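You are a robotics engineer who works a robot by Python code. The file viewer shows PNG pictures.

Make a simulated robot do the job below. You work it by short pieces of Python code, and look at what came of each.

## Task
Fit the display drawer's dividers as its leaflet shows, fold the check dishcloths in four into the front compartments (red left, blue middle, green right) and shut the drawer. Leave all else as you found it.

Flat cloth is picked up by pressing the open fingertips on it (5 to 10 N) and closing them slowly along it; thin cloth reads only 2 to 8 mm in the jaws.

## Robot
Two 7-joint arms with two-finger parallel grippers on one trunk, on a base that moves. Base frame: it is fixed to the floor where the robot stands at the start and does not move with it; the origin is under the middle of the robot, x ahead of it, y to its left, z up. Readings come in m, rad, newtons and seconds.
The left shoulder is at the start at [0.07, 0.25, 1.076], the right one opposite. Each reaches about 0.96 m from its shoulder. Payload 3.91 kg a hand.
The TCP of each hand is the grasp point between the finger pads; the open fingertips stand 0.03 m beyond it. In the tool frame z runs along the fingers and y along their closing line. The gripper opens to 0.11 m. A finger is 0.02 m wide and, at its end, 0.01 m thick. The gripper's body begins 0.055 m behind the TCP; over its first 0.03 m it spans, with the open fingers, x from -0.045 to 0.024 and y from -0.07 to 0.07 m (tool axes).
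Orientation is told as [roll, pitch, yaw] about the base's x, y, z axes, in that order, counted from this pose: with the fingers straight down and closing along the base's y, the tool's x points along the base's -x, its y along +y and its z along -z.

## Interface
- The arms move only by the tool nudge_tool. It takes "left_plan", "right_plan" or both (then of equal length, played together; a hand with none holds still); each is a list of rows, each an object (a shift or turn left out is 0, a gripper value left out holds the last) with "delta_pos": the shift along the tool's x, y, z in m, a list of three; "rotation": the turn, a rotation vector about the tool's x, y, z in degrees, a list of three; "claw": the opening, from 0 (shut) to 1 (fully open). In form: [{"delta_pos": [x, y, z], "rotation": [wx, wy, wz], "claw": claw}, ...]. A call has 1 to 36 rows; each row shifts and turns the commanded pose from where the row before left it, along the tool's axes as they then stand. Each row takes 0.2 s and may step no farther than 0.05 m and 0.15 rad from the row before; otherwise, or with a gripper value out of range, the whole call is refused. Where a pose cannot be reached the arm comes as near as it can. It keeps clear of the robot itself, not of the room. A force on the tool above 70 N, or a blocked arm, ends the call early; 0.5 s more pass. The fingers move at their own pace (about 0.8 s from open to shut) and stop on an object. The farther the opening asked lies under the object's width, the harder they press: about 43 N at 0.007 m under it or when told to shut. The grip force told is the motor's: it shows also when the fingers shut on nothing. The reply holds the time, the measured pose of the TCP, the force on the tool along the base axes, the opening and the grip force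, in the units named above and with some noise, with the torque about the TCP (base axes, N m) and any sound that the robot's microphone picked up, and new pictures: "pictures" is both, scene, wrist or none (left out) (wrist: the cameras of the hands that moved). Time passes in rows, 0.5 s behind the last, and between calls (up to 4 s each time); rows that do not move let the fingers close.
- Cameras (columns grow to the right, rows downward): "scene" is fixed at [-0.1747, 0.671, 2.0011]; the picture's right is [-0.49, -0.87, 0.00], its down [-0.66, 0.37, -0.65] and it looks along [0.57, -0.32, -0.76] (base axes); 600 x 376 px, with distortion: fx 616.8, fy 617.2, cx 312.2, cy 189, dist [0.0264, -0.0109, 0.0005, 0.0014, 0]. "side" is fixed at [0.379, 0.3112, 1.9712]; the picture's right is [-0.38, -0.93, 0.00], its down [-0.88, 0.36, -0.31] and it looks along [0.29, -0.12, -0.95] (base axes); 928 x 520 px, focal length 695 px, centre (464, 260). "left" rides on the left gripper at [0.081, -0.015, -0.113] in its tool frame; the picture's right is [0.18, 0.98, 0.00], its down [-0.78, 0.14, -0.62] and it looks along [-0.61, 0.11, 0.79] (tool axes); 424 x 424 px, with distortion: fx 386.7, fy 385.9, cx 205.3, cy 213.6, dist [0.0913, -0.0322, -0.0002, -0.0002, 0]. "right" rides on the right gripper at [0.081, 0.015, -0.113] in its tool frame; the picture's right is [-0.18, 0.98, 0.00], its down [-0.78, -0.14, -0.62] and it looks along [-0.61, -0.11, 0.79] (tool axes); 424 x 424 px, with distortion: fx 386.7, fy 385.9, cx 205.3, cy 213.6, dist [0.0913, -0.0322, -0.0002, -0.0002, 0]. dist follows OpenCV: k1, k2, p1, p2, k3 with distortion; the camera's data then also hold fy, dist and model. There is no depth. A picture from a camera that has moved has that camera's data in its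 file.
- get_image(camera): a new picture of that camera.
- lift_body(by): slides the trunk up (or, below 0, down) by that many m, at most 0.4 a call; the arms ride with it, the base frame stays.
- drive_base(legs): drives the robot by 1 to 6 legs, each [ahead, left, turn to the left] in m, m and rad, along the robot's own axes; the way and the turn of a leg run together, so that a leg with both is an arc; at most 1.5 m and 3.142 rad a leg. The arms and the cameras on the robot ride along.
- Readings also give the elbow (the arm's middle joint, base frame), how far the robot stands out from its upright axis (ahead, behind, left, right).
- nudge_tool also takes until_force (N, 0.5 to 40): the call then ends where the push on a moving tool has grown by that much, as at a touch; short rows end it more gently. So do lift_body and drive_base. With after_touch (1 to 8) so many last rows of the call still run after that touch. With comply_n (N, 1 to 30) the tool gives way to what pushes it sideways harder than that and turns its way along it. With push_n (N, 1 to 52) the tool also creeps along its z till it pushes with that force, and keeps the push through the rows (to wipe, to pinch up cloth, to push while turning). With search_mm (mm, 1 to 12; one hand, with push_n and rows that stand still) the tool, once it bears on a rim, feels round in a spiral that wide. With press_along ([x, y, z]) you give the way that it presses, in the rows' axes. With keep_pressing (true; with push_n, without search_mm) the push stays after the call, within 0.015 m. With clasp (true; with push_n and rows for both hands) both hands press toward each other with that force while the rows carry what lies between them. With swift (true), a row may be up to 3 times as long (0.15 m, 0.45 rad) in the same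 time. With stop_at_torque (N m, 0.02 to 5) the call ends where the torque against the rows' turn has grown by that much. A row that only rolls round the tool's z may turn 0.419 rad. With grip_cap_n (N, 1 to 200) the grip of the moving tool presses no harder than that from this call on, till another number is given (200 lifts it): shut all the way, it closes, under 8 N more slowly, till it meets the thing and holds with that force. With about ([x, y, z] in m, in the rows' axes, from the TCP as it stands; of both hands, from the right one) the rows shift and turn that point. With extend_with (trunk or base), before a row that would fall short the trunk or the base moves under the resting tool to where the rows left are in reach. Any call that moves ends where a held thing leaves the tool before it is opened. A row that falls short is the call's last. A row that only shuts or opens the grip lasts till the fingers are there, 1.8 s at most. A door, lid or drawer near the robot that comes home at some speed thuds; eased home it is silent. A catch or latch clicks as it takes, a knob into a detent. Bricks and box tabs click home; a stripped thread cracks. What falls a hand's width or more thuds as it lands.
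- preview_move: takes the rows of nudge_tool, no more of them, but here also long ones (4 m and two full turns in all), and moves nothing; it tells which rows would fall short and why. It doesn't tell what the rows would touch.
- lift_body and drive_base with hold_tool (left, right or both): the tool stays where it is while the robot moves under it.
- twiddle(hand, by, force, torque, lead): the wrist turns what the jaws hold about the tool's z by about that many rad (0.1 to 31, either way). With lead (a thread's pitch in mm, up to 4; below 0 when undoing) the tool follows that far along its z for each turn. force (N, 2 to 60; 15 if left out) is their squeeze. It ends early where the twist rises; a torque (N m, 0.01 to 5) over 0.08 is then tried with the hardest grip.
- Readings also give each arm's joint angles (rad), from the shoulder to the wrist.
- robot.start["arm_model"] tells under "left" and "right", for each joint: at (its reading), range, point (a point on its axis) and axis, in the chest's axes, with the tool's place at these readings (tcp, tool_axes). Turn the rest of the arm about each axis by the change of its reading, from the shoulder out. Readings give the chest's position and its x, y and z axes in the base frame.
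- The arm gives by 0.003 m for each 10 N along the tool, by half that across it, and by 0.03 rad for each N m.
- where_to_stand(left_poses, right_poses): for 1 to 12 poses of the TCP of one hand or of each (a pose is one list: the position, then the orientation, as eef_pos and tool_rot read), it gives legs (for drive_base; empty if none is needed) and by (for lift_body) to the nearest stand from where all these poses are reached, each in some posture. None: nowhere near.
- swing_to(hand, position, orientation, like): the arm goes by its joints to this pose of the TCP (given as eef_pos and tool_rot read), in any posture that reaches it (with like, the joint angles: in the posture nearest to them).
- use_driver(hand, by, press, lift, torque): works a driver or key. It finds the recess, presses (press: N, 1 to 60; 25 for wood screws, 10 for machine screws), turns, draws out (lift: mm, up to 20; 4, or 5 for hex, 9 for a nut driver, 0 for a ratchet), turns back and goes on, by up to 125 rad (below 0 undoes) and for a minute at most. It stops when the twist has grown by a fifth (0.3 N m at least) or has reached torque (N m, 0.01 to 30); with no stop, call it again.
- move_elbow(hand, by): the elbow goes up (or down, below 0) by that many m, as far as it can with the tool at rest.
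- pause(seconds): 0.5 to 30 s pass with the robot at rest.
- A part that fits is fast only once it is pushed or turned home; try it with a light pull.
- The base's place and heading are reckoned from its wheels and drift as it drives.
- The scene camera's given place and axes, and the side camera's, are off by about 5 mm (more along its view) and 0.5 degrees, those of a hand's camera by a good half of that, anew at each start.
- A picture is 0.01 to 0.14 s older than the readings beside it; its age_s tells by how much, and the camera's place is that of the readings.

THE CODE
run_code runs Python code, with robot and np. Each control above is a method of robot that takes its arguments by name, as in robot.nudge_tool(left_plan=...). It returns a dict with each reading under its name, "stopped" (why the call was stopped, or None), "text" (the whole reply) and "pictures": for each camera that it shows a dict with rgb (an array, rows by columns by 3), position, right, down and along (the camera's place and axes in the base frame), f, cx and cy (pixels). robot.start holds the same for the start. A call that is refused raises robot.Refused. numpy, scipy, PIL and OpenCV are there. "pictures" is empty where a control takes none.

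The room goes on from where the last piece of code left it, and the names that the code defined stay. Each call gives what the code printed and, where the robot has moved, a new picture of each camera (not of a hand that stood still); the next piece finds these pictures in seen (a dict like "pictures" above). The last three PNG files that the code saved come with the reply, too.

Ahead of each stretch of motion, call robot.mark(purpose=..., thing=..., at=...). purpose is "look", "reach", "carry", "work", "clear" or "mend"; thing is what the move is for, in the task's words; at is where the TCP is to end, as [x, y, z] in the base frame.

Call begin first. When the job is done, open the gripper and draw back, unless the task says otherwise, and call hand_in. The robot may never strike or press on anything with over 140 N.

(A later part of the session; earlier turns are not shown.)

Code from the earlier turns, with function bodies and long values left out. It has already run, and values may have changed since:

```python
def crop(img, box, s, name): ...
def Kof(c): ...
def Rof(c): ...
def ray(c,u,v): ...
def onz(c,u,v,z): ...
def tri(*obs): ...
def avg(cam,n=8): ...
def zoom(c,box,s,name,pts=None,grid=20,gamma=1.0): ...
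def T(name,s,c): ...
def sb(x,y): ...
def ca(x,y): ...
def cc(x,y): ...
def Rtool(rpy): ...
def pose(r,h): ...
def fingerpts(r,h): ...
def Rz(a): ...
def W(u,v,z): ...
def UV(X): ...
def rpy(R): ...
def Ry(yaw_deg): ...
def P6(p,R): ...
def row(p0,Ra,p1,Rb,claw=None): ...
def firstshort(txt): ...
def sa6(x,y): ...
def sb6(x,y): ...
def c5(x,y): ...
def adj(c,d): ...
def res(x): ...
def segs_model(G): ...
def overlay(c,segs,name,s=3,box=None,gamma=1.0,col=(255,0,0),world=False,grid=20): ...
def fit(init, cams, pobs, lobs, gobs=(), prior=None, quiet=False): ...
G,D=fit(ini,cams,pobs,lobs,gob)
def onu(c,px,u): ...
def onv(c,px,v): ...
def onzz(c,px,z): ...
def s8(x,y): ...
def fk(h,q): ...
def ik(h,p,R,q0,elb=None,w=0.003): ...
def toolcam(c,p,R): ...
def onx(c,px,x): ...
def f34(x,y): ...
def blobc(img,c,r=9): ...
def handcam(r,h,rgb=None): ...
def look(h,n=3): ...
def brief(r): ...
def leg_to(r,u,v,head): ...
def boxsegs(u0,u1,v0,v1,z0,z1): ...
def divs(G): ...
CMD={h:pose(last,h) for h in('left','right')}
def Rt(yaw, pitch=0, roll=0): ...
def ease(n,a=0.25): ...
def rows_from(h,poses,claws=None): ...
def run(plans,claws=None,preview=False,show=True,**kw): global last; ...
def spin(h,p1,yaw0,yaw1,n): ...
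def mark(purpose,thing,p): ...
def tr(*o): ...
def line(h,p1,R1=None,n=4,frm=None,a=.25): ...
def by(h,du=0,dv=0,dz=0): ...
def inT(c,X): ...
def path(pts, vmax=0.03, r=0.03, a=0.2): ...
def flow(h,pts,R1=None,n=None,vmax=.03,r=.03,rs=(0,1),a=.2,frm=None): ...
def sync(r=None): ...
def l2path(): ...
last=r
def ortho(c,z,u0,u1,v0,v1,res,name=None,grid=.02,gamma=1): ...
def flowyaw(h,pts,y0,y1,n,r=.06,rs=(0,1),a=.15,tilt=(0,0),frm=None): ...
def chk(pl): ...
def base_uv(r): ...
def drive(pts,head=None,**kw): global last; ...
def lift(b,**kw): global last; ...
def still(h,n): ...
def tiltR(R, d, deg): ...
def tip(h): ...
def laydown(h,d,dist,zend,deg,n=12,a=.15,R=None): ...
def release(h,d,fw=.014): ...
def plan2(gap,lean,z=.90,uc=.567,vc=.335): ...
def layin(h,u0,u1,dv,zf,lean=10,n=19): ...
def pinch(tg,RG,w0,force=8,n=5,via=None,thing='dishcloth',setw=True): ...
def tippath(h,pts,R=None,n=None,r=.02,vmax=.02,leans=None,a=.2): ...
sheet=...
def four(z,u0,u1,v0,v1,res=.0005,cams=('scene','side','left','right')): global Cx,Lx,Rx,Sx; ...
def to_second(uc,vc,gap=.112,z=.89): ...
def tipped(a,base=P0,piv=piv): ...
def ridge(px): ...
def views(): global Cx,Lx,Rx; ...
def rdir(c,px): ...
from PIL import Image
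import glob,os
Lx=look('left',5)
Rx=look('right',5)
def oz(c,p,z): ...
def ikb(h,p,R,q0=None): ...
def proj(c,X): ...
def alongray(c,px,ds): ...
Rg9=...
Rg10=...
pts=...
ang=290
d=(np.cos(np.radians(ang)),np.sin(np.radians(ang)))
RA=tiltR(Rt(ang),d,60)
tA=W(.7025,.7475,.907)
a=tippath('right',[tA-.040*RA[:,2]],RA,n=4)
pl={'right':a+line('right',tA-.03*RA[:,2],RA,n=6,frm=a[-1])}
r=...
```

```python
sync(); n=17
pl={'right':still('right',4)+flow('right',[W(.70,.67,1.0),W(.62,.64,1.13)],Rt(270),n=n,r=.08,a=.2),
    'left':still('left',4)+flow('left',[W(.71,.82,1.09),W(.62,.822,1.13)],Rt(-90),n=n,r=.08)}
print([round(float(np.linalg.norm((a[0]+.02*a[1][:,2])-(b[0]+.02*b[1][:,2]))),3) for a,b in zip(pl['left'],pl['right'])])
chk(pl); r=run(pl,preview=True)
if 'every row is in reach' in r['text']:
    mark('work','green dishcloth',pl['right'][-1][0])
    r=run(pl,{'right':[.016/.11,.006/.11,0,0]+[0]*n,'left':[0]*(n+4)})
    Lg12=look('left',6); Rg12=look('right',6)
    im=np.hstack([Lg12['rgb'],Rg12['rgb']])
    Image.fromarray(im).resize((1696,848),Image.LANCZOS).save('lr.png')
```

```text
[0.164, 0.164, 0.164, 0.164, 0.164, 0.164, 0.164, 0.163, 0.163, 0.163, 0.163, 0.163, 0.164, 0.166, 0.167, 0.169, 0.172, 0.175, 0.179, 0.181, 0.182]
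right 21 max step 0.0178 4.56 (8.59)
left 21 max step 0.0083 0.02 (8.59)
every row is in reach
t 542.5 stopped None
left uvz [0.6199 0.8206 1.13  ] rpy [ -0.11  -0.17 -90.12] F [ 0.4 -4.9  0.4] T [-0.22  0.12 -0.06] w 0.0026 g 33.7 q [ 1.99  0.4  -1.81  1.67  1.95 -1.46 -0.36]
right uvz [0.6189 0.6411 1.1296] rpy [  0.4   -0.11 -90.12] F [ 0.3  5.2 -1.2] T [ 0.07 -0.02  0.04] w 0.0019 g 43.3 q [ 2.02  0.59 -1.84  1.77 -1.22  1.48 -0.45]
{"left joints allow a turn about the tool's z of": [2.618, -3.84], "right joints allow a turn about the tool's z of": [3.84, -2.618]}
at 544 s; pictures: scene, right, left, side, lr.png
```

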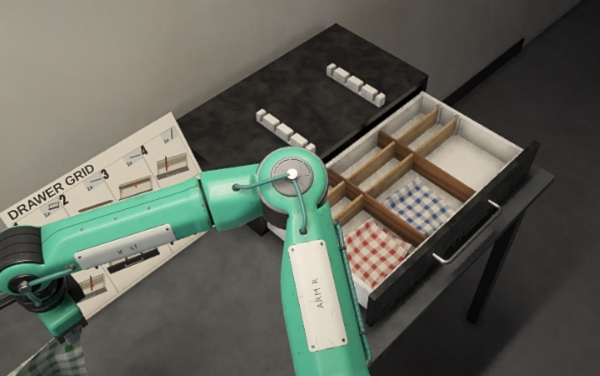

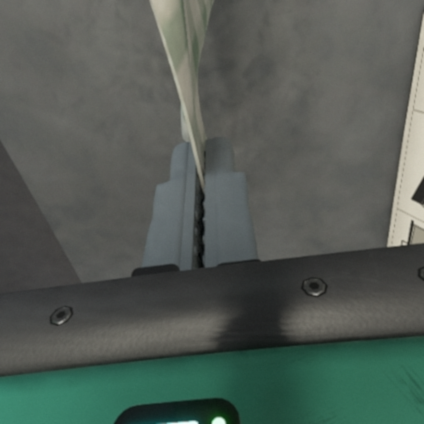

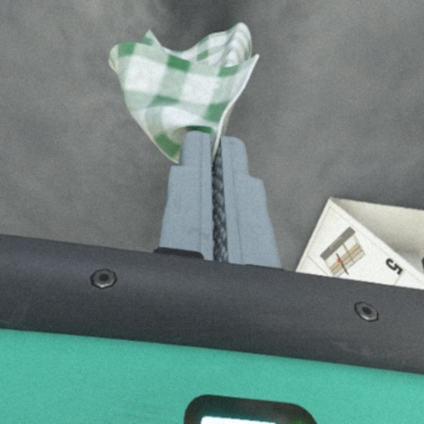

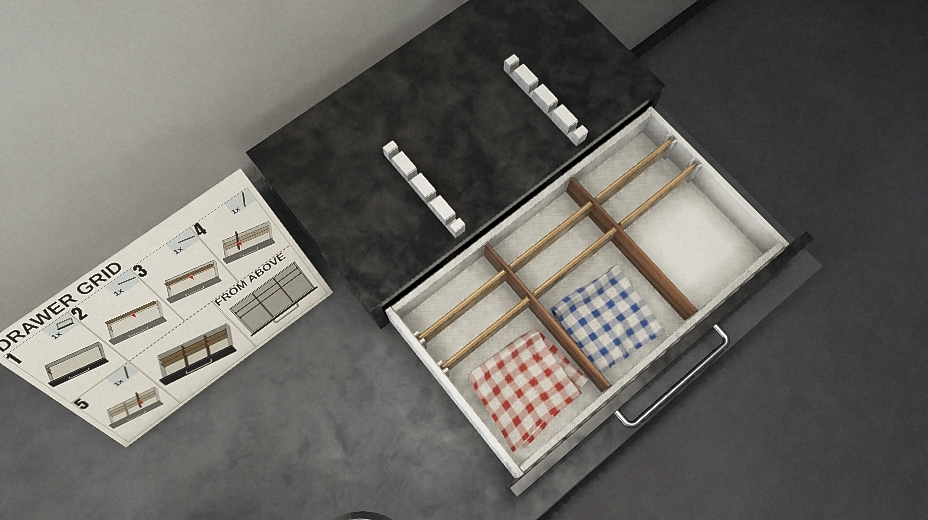

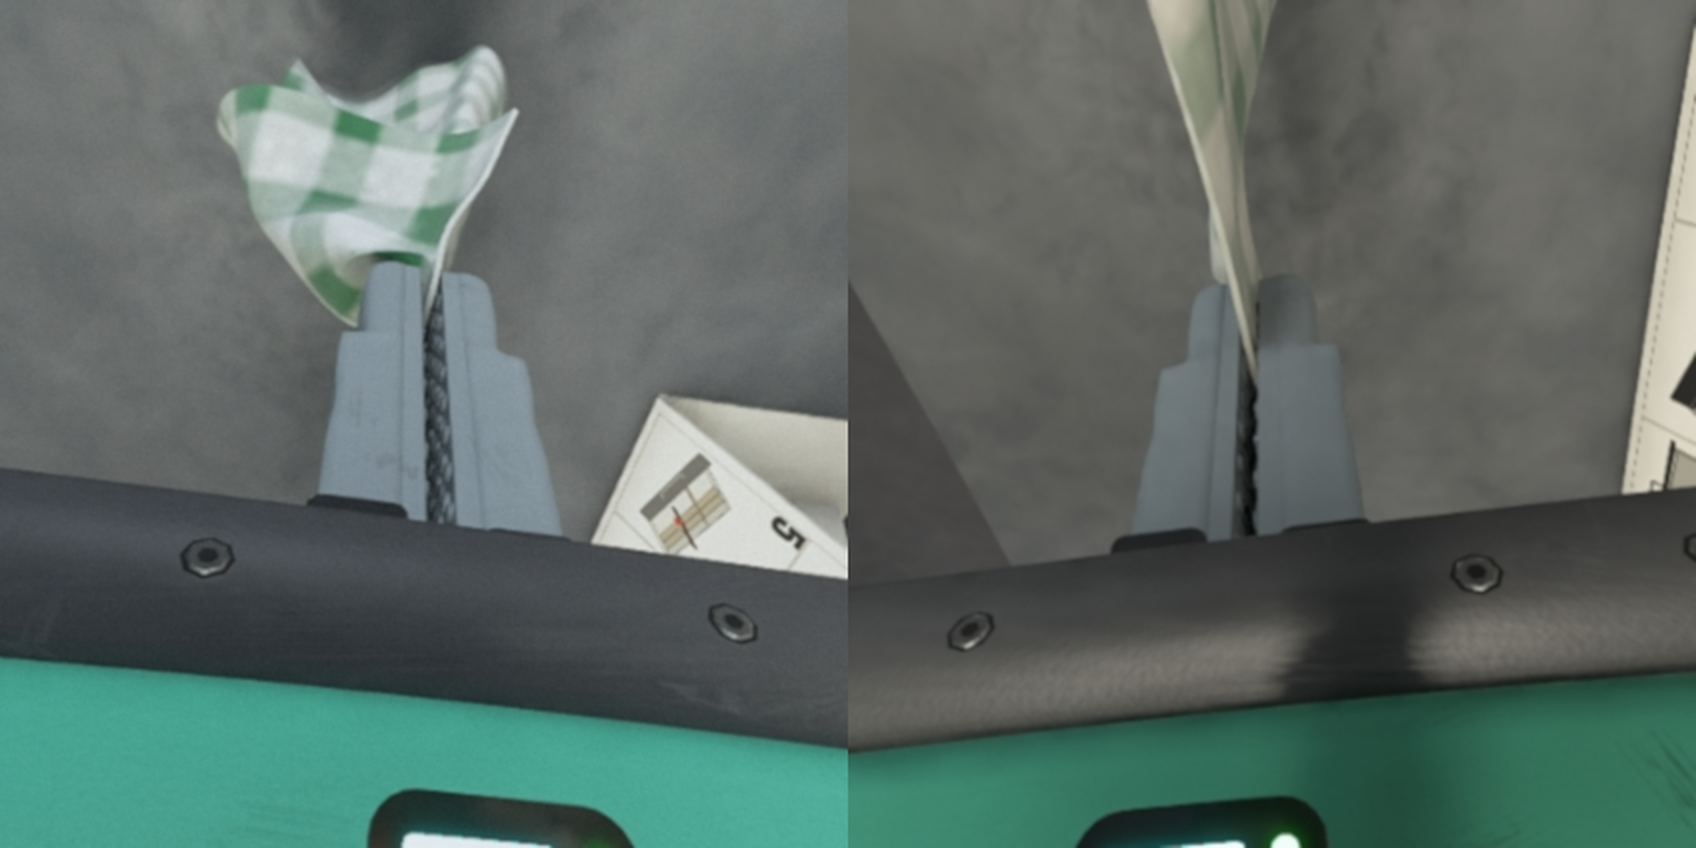

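```python
sync()
pl={'left':still('left',3)+line('left',by('left',0,.022,0),n=7)}
mark('work','green dishcloth',pl['left'][-1][0])
r=run(pl,{'left':[0]*10},grip_cap_n=3,until_force=12)
Lg13=look('left',6); 
im=np.hstack([Lg12['rgb'][0:212,106:318],Lg13['rgb'][0:212,106:318]])
Image.fromarray(im).resize((1696,848),Image.LANCZOS).save('lr.png')
```

```text
t 546.8 stopped None
left uvz [0.6198 0.8443 1.1297] rpy [ -0.11  -0.17 -89.9 ] F [-0.  -2.8  0.3] T [-0.09 -0.    0.  ] w 0.0026 g 1.6 q [ 2.    0.45 -1.83  1.7   1.95 -1.46 -0.38]
right uvz [0.6194 0.6411 1.1293] rpy [  0.29  -0.11 -90.12] F [-0.2  2.6 -1.3] T [ 0.04 -0.02  0.05] w 0.0019 g 43.1 q [ 2.02  0.59 -1.84  1.77 -1.22  1.49 -0.45]
{"left joints allow a turn about the tool's z of": [2.618, -3.84]}
at 550 s; pictures: scene, left, side, lr.png
```

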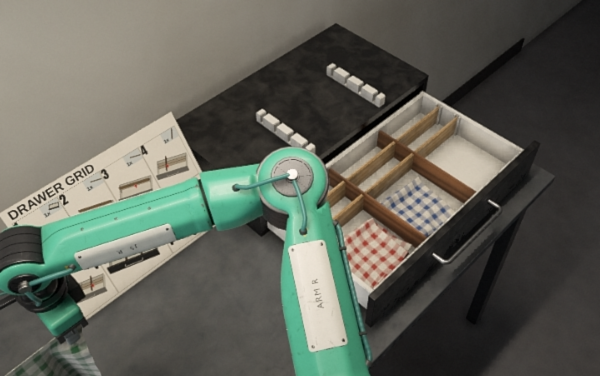

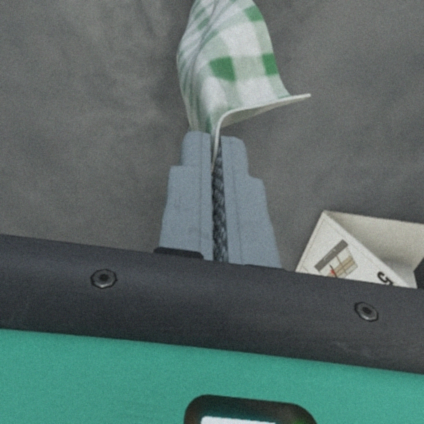

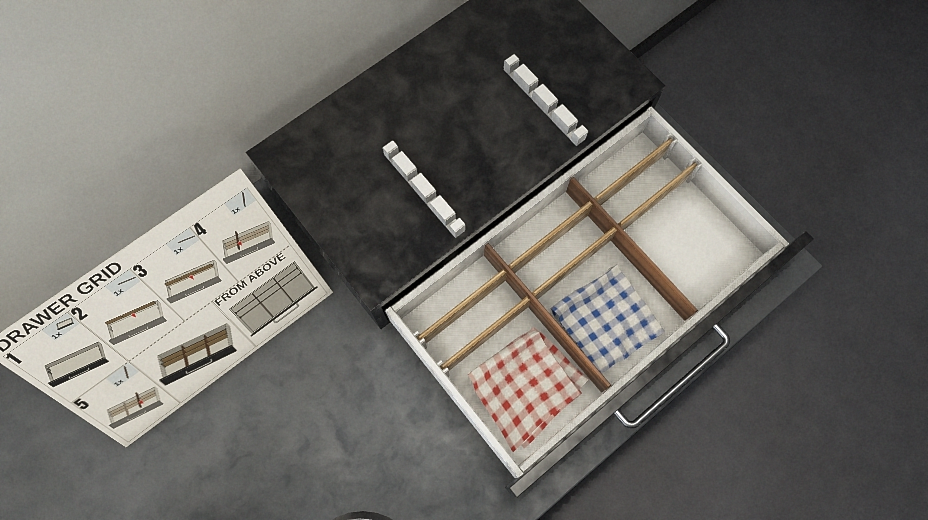

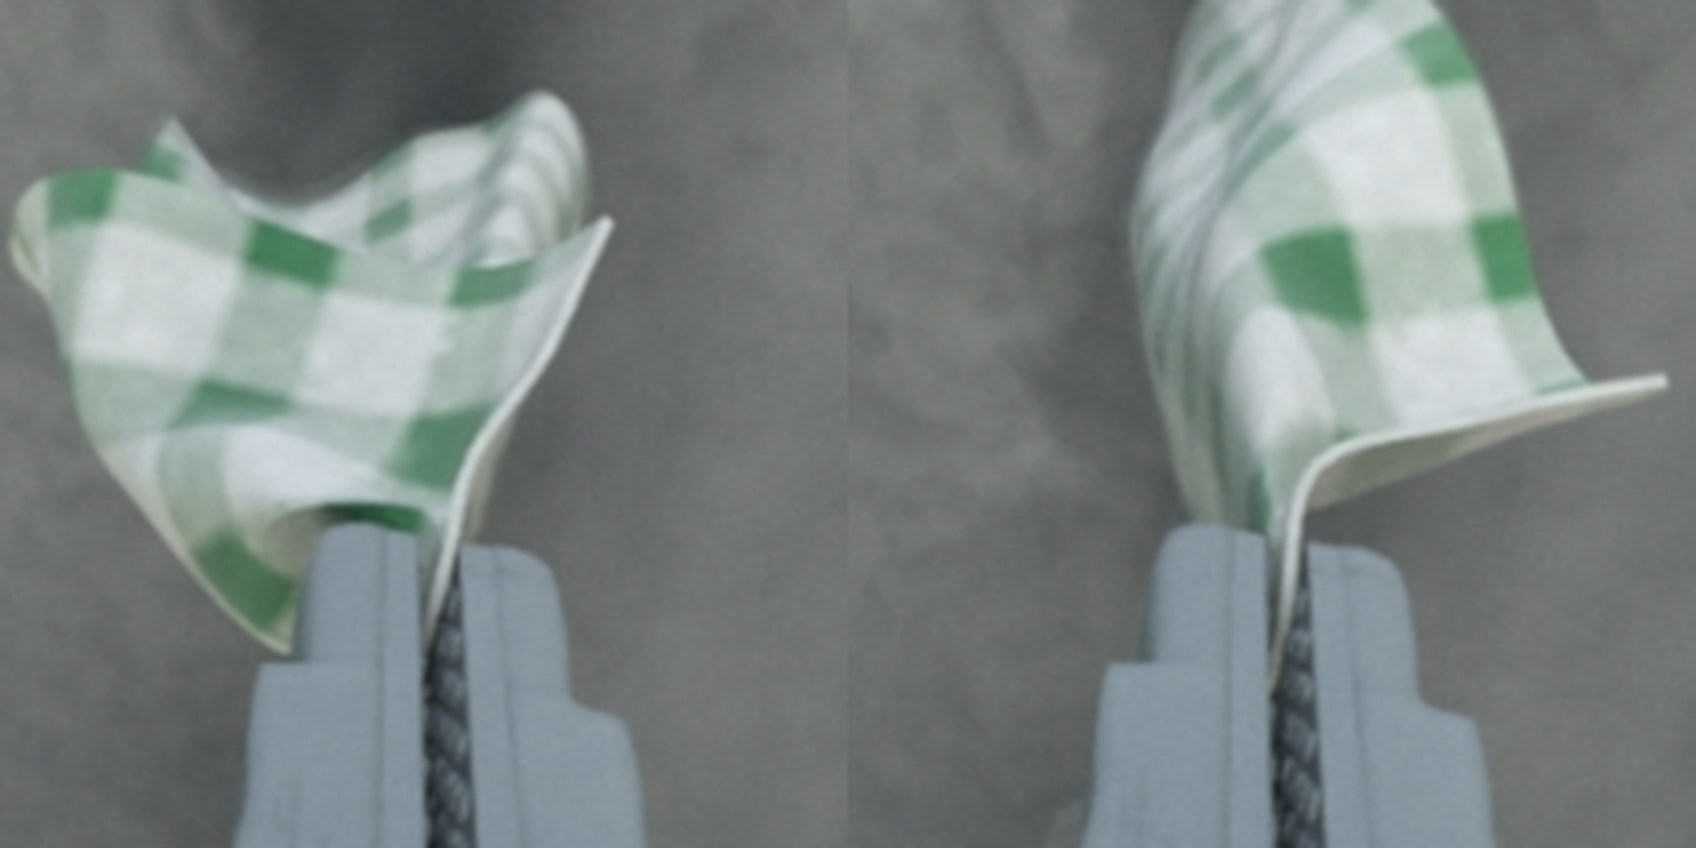

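```python
sync()
pl={'left':line('left',by('left',0,.028,0),n=8)}
mark('work','green dishcloth',pl['left'][-1][0])
r=run(pl,{'left':[0]*8},until_force=12)
Lg14=look('left',6); 
im=np.hstack([Lg13['rgb'][0:212,106:318],Lg14['rgb'][0:212,106:318]])
Image.fromarray(im).resize((1696,848),Image.LANCZOS).save('lr.png')
```

```text
t 552.0 stopped None
left uvz [0.619  0.8709 1.1302] rpy [  0.11  -0.4  -90.01] F [ 0.  -7.5  0.7] T [-0.22  0.01  0.  ] w 0.0019 g 5.0 q [ 2.02  0.51 -1.84  1.74  1.94 -1.46 -0.42]
right uvz [0.6189 0.6421 1.1292] rpy [  0.29   0.   -90.01] F [-0.3  7.  -1.4] T [ 0.08 -0.04  0.04] w 0.0019 g 42.2 q [ 2.02  0.58 -1.84  1.77 -1.22  1.48 -0.45]
{"left joints allow a turn about the tool's z of": [2.618, -3.84]}
at 553 s; pictures: scene, left, side, lr.png
```

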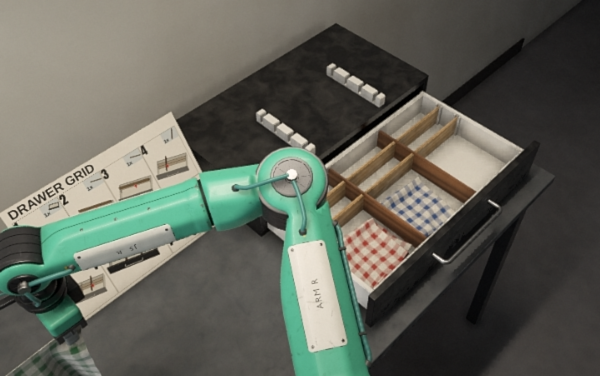

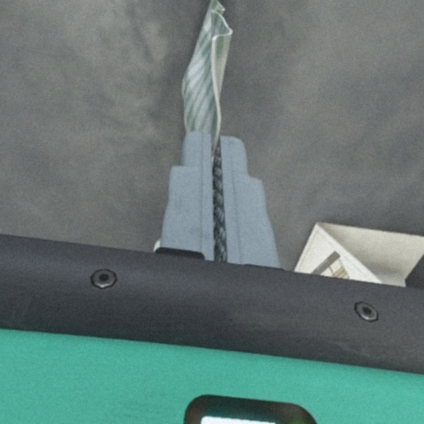

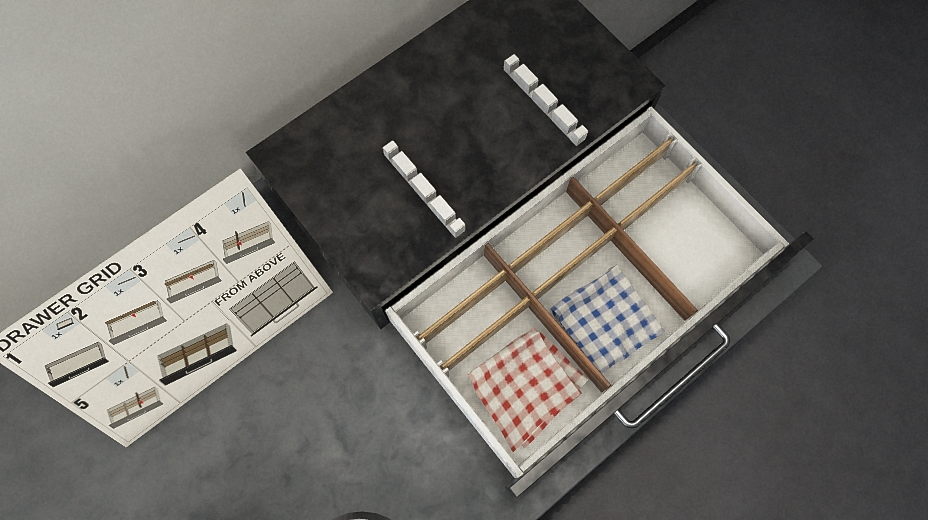

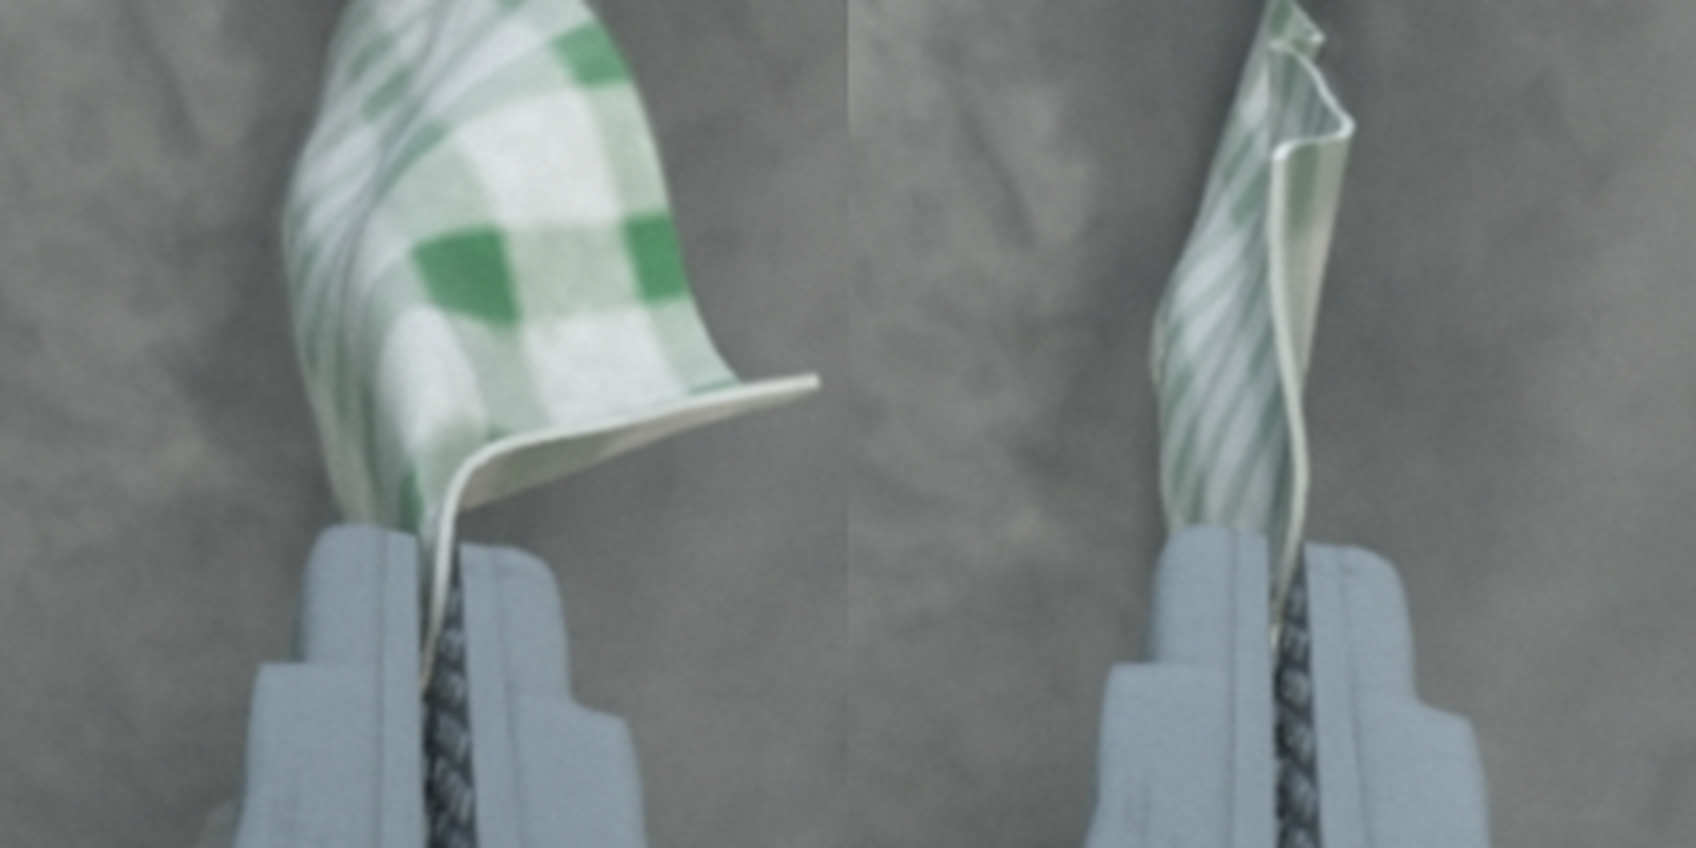

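```python
pl={'left':line('left',by('left',0,.019,0),n=6)}
mark('work','green dishcloth',pl['left'][-1][0])
r=run(pl,{'left':[0]*6},until_force=8)
sync()
pl={'left':still('left',2)+line('left',by('left',0,-.005,0),n=2)}
r=run(pl,{'left':[0]*4},grip_cap_n=200)
Lg15=look('left',6); 
im=np.hstack([Lg14['rgb'][0:212,106:318],Lg15['rgb'][0:212,106:318]])
Image.fromarray(im).resize((1696,848),Image.LANCZOS).save('lr.png')
```

```text
t 554.5 stopped None
left uvz [0.6187 0.8904 1.1303] rpy [  0.11  -0.4  -90.01] F [ 0.5 -7.4  0.3] T [-0.23  0.06  0.  ] w 0.0019 g 4.9 q [ 2.02  0.56 -1.84  1.76  1.94 -1.48 -0.44]
right uvz [0.6189 0.6425 1.1293] rpy [  0.29   0.   -90.01] F [ 0.1  7.2 -1.4] T [0.04 0.01 0.04] w 0.0019 g 42.5 q [ 2.02  0.58 -1.84  1.77 -1.22  1.48 -0.45]
{"left joints allow a turn about the tool's z of": [2.618, -3.84]}
t 555.9 stopped None
left uvz [0.6199 0.8866 1.1306] rpy [ -0.11   0.   -90.01] F [ 0.5 -3.9  0.3] T [-0.14  0.05  0.  ] w 0.0018 g 42.8 q [ 2.02  0.55 -1.84  1.75  1.94 -1.48 -0.44]
right uvz [0.6193 0.6414 1.1291] rpy [  0.29  -0.11 -90.12] F [-0.1  3.8 -1.1] T [ 0.03 -0.03  0.05] w 0.0019 g 42.2 q [ 2.02  0.59 -1.84  1.77 -1.22  1.49 -0.45]
{"left joints allow a turn about the tool's z of": [2.618, -3.84]}
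at 556 s; pictures: scene, left, side, lr.png
```

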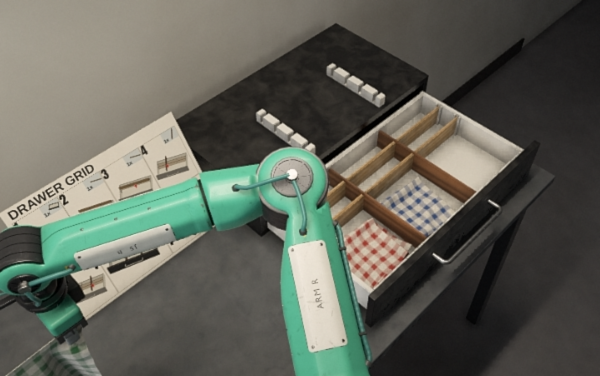

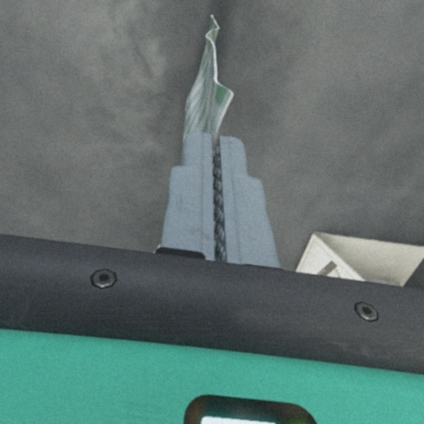

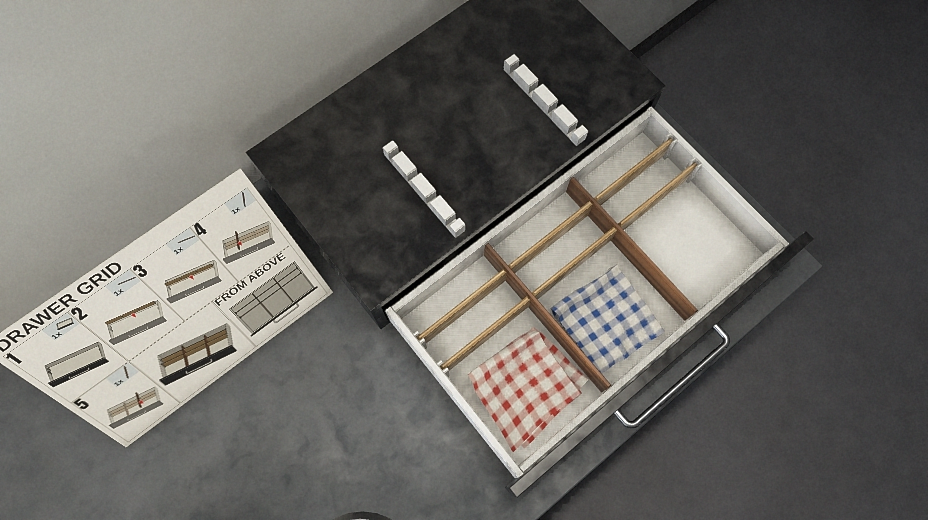

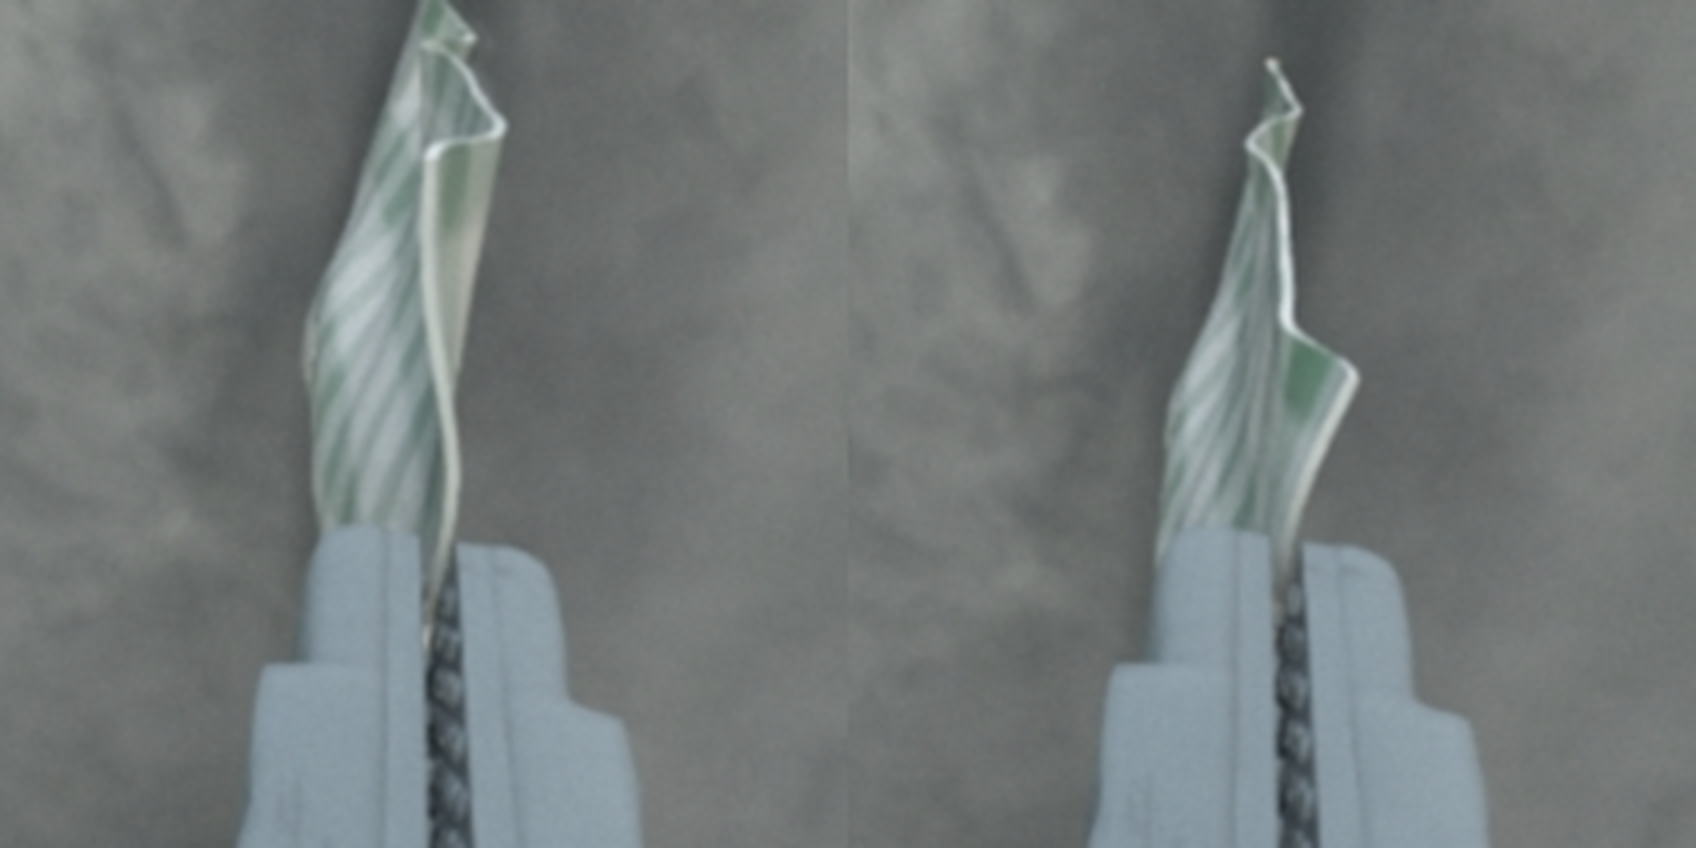

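```python
b=np.array(base_uv(last)); print(b,last['chest position'])
def test(h,u,v,z,R,bu,bv,q7):
    t=W(u-bu+b[0],v-bv+b[1],z); q0=np.array(last[h+'_joint angles']); q0[6]=q7
    s=ikb(h,t-.03*R[:,2],R,q0); return np.round(s[0],2),round(s[1],4),round(s[2],1)
for bv in (.365,.45):
  for lean in (30,45):
    print('base v',bv,'lean',lean,'toward +v')
    print('  L far',test('left',.685,.40,.80,tiltR(Rt(-180),(0,1),lean),.0165,bv,-2))
    print('  R near',test('right',.446,.40,.80,tiltR(Rt(180),(0,1),lean),.0165,bv,1.2))
for bv in (.25,.365):
  for lean in (30,45):
    print('base v',bv,'lean',lean,'toward -v')
    print('  L far',test('left',.685,.29,.80,tiltR(Rt(-180),(0,-1),lean),.0165,bv,-2))
    print('  R near',test('right',.446,.29,.80,tiltR(Rt(180),(0,-1),lean),.0165,bv,1.2))
```

```text
[0.0505 0.7743] [-0.1674, 0.7579, 1.2016]
base v 0.365 lean 30 toward +v
  L far (array([ 1.35,  0.44, -1.78,  1.28,  1.9 , -0.85, -2.48]), np.float64(0.0), np.float64(0.0))
  R near (array([ 1.58, -0.18, -2.15,  1.57, -1.48,  1.51,  1.71]), np.float64(0.0), np.float64(0.0))
base v 0.365 lean 45 toward +v
  L far (array([ 1.19,  0.51, -1.6 ,  1.25,  2.07, -0.82, -2.76]), np.float64(0.0), np.float64(0.0))
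  R near (array([ 1.53, -0.32, -2.23,  1.38, -1.4 ,  1.72,  1.66]), np.float64(0.0), np.float64(0.0))
base v 0.45 lean 30 toward +v
  L far (array([ 1.35,  0.27, -1.79,  1.19,  1.87, -0.84, -2.39]), np.float64(0.0), np.float64(0.0))
  R near (array([ 1.6 ,  0.02, -2.18,  1.77, -1.58,  1.49,  1.74]), np.float64(0.0), np.float64(0.0))
base v 0.45 lean 45 toward +v
  L far (array([ 1.2 ,  0.35, -1.62,  1.18,  2.01, -0.76, -2.65]), np.float64(0.0001), np.float64(0.0))
  R near (array([ 1.57, -0.14, -2.25,  1.61, -1.47,  1.67,  1.72]), np.float64(0.0), np.float64(0.0))
base v 0.25 lean 30 toward -v
  L far (array([ 1.51, -0.12, -2.18,  0.91,  1.63, -1.51, -2.1 ]), np.float64(0.0001), np.float64(0.0))
  R near (array([ 1.28,  0.5 , -1.85,  1.99, -1.99,  0.79,  1.58]), np.float64(0.0), np.float64(0.0))
base v 0.25 lean 45 toward -v
  L far (array([ 1.42, -0.28, -2.29,  0.66,  1.57, -1.69, -2.17]), np.float64(0.0001), np.float64(0.0))
  R near (array([ 1.15,  0.62, -1.79,  1.98, -1.94,  0.53,  1.37]), np.float64(0.0001), np.float64(0.0))
base v 0.365 lean 30 toward -v
  L far (array([ 1.25, -0.38, -1.63,  0.45,  1.05, -1.72, -2.26]), np.float64(0.0064), np.float64(0.8))
  R near (array([ 1.35,  0.79, -1.94,  2.09, -1.87,  0.69,  1.34]), np.float64(0.0), np.float64(0.0))
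base v 0.365 lean 45 toward -v
  L far (array([ 1.19, -0.38, -1.58,  0.51,  0.8 , -1.89, -2.25]), np.float64(0.0369), np.float64(4.3))
  R near (array([ 1.29,  0.88, -1.96,  2.05, -1.57,  0.41,  0.94]), np.float64(0.0), np.float64(0.0))
at 556 s; pictures: none, as the robot has not moved
```

```python
sync()
cl0=UV(CMD['left'][0]); cr0=UV(CMD['right'][0]); c0_=(cl0+cr0)/2; c1_=np.array([.60,.844,1.125]); n=18
pl={'left':[],'right':[]}
for e in ease(n,.2):
    c=c0_+(c1_-c0_)*e; an=np.radians(90-90*e); g=(.2452+(.238-.2452)*min(1,4*e))/2; dz=.005*e
    o=np.array([np.cos(an)*g,np.sin(an)*g,dz])
    pl['left'].append((W(*(c+o)),Rt(-90-90*e))); pl['right'].append((W(*(c-o)),Rt(270-90*e)))
chk(pl); r=run(pl,preview=True)
if 'every row is in reach' in r['text']:
    mark('carry','green dishcloth',pl['left'][-1][0])
    r=run(pl,{h:[0]*n for h in pl},until_force=None) if False else run(pl,{h:[0]*n for h in pl})
    if not r['stopped'] and abs(UV(r['left_ft_force'])[0])<8:
        mark('carry','green dishcloth',W(.685,.455,1.13))
        r=drive([(.0165,.385)])
        Cx=adj(avg('scene',4),D['C']); Sx=adj(avg('side',4),D['S']); zoom(Cx,(40,180,340,376),4,'z.png')
```

```text
left 18 max step 0.011 6.14 (8.59)
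right 18 max step 0.0184 6.14 (8.59)
every row is in reach
t 561.0 stopped None
left uvz [0.7187 0.8445 1.129 ] rpy [  0.23   0.29 179.98] F [-0.9 -0.   0. ] T [-0.    0.03  0.05] w 0.0018 g 42.9 q [ 1.85  0.35 -1.7   1.34  1.83 -1.6  -2.16]
right uvz [0.4804 0.8426 1.1201] rpy [   0.23   -0.11 -179.91] F [ 0.9 -0.3 -0.9] T [ 0.03 -0.04  0.06] w 0.0019 g 42.4 q [ 2.23  0.11 -1.92  1.87 -0.98  1.19  1.52]
{"left joints allow a turn about the tool's z of": [0.698, -5.411], "right joints allow a turn about the tool's z of": [2.269, -4.712]}
t 564.1 stopped None
left uvz [0.6844 0.4509 1.1291] rpy [  0.     0.11 179.98] F [-0.7  0.1  0.2] T [-0.03  0.07  0.05] w 0.0018 g 43.2 q [ 1.86  0.34 -1.71  1.34  1.84 -1.59 -2.16]
right uvz [0.4459 0.4495 1.1196] rpy [  0.23  -0.11 179.98] F [ 0.9 -0.4 -0.8] T [ 0.05 -0.03  0.06] w 0.0019 g 42.7 q [ 2.23  0.11 -1.92  1.88 -0.98  1.18  1.52]
base [0.0187 0.3864] -0.11300659212121517
at 568 s; pictures: scene, right, left, side, z.png
```

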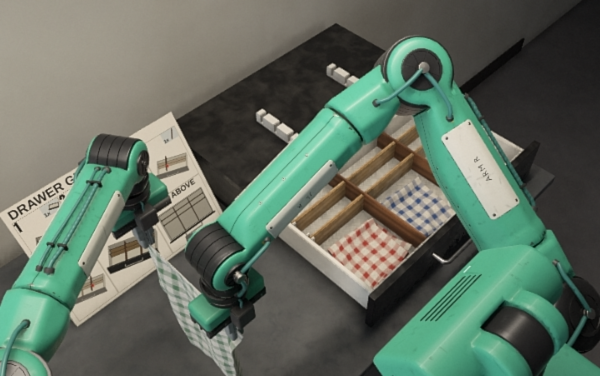

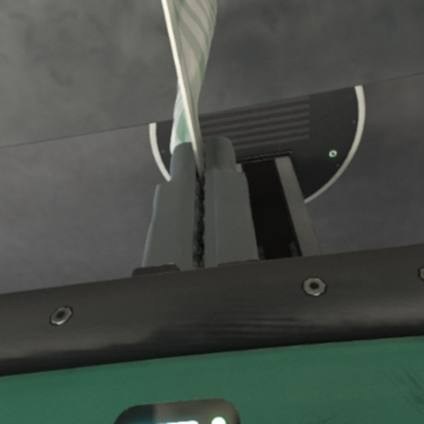

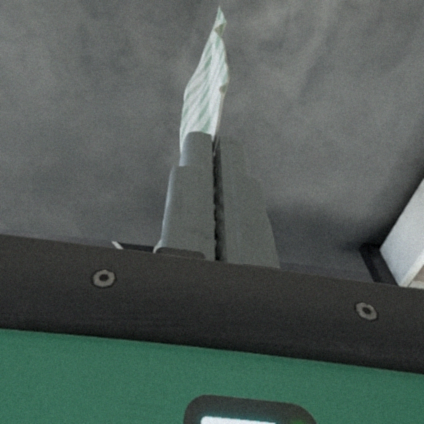

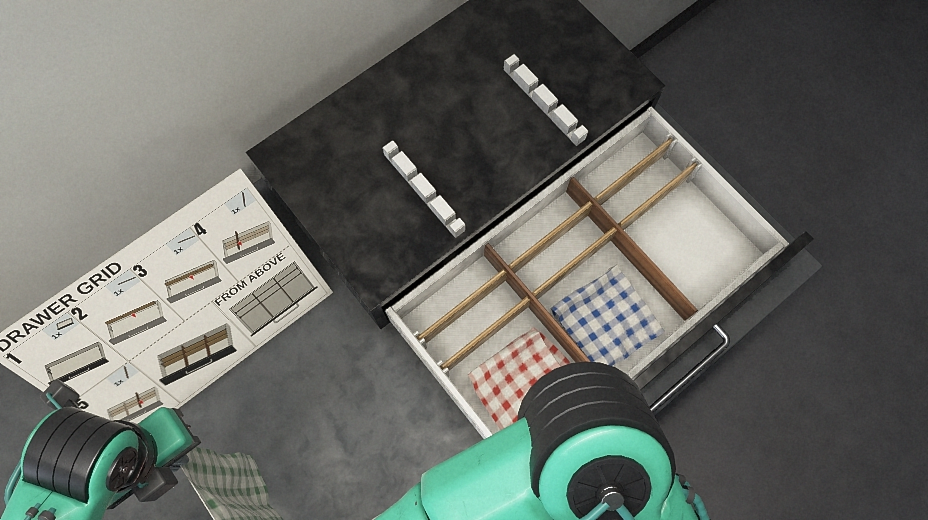

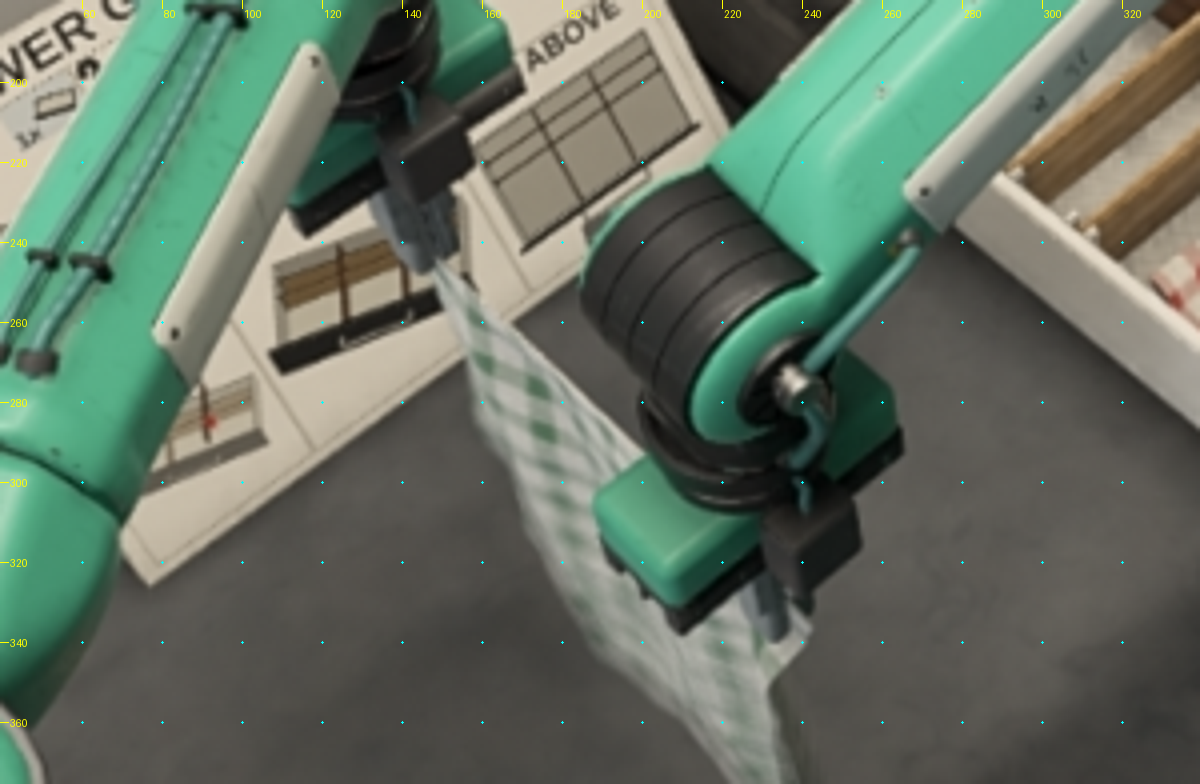

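```python
sync()
print(onv(Sx,(251,455),.45))
RF={'left':Rt(-180),'right':Rt(180)}; UF={'left':.6845,'right':.4460}; DZ={'left':0,'right':-.010}
n=18
pl={h:tippath(h,[W(UF[h],.447,1.058+DZ[h]),W(UF[h],.283,.900+DZ[h])],RF[h],n=n,r=.02,a=.15) for h in RF}
chk(pl); r=run(pl,preview=True)
if 'every row is in reach' in r['text']:
    mark('work','green dishcloth',pl['left'][-1][0])
    r=run(pl,{h:[0]*n for h in pl})
    four(.781,.38,.76,.22,.50,.0006)
```

```text
[0.7219 0.45   0.7066]
left 18 max step 0.0173 0.01 (8.59)
right 18 max step 0.0173 0.02 (8.59)
every row is in reach
t 572.7 stopped None
left uvz [0.6848 0.2833 0.9305] rpy [  0.     0.17 179.86] F [-1.3  0.2  0. ] T [-0.05  0.01  0.04] w 0.0018 g 42.5 q [ 1.57 -0.05 -1.81  1.03  1.69 -1.36 -2.07]
right uvz [0.4468 0.2842 0.9204] rpy [  0.23   0.   179.98] F [ 0.8 -0.5 -0.6] T [ 0.07 -0.07  0.06] w 0.0019 g 43.1 q [ 1.9   0.45 -2.21  2.16 -1.58  1.01  1.62]
{"left joints allow a turn about the tool's z of": [0.873, -5.236], "right joints allow a turn about the tool's z of": [1.396, -4.538]}
at 573 s; pictures: scene, right, left, side, a.png
```

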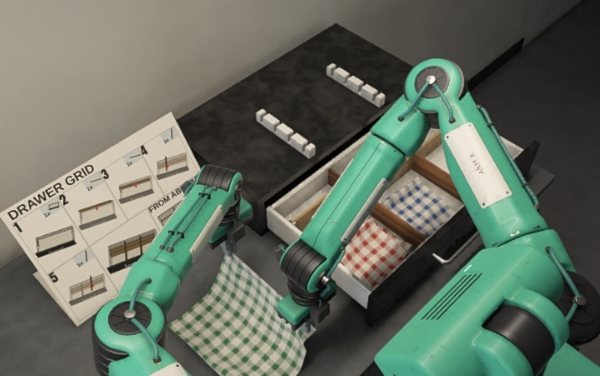

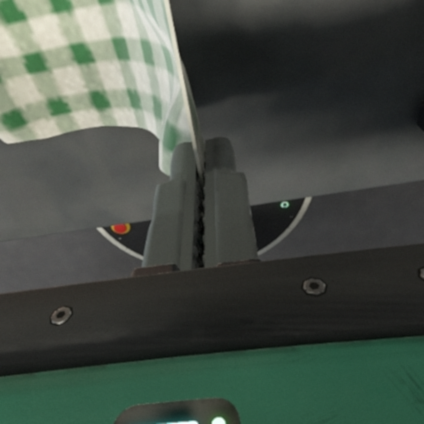

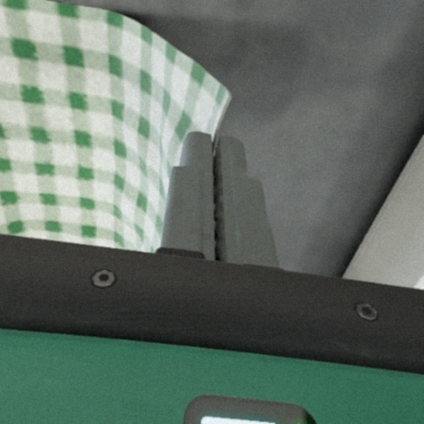

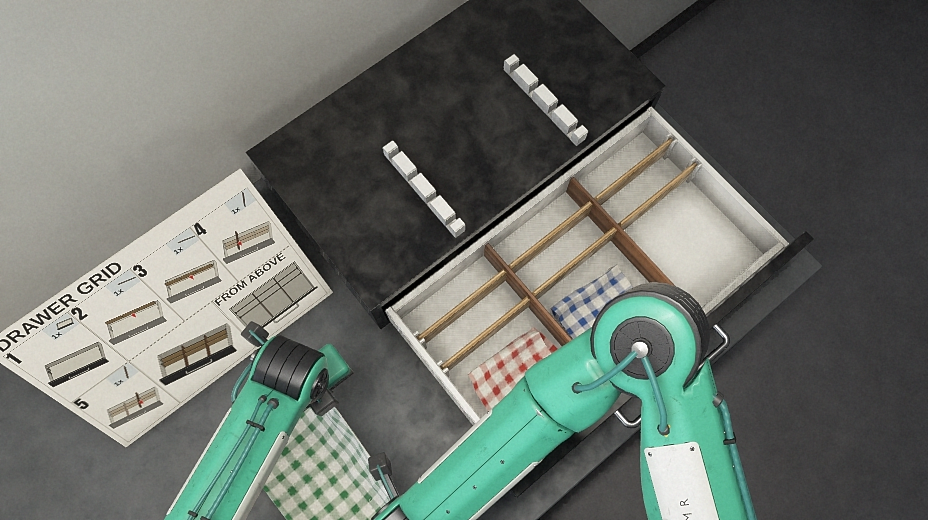

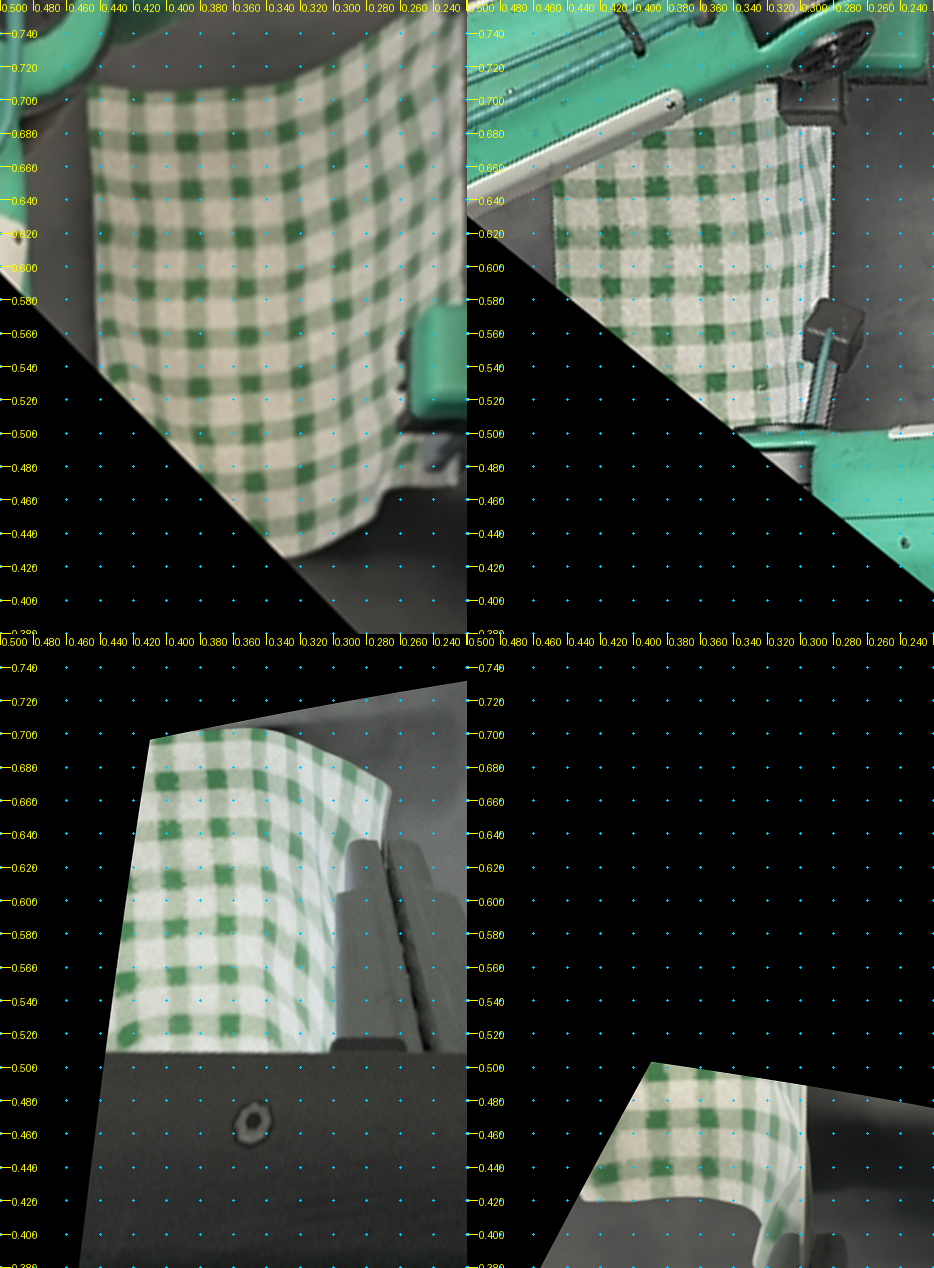

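```python
zoom(Lx,(0,0,250,250),4,'b.png',gamma=1.3); zoom(Rx,(0,0,250,250),4,'c.png',gamma=1.0)
sheet([Image.open('b.png').copy(),Image.open('c.png').copy()],'a.png'); os.remove('b.png'); os.remove('c.png')
pts=proj(Cx,[tip('left'),tip('right')]); print(pts)
zoom(Cx,(160,200,340,376),6,'z.png',pts=pts)
```

```text
[[226.4771 255.7707]
 [304.5878 328.698 ]]
at 573 s; pictures: a.png, z.png
```

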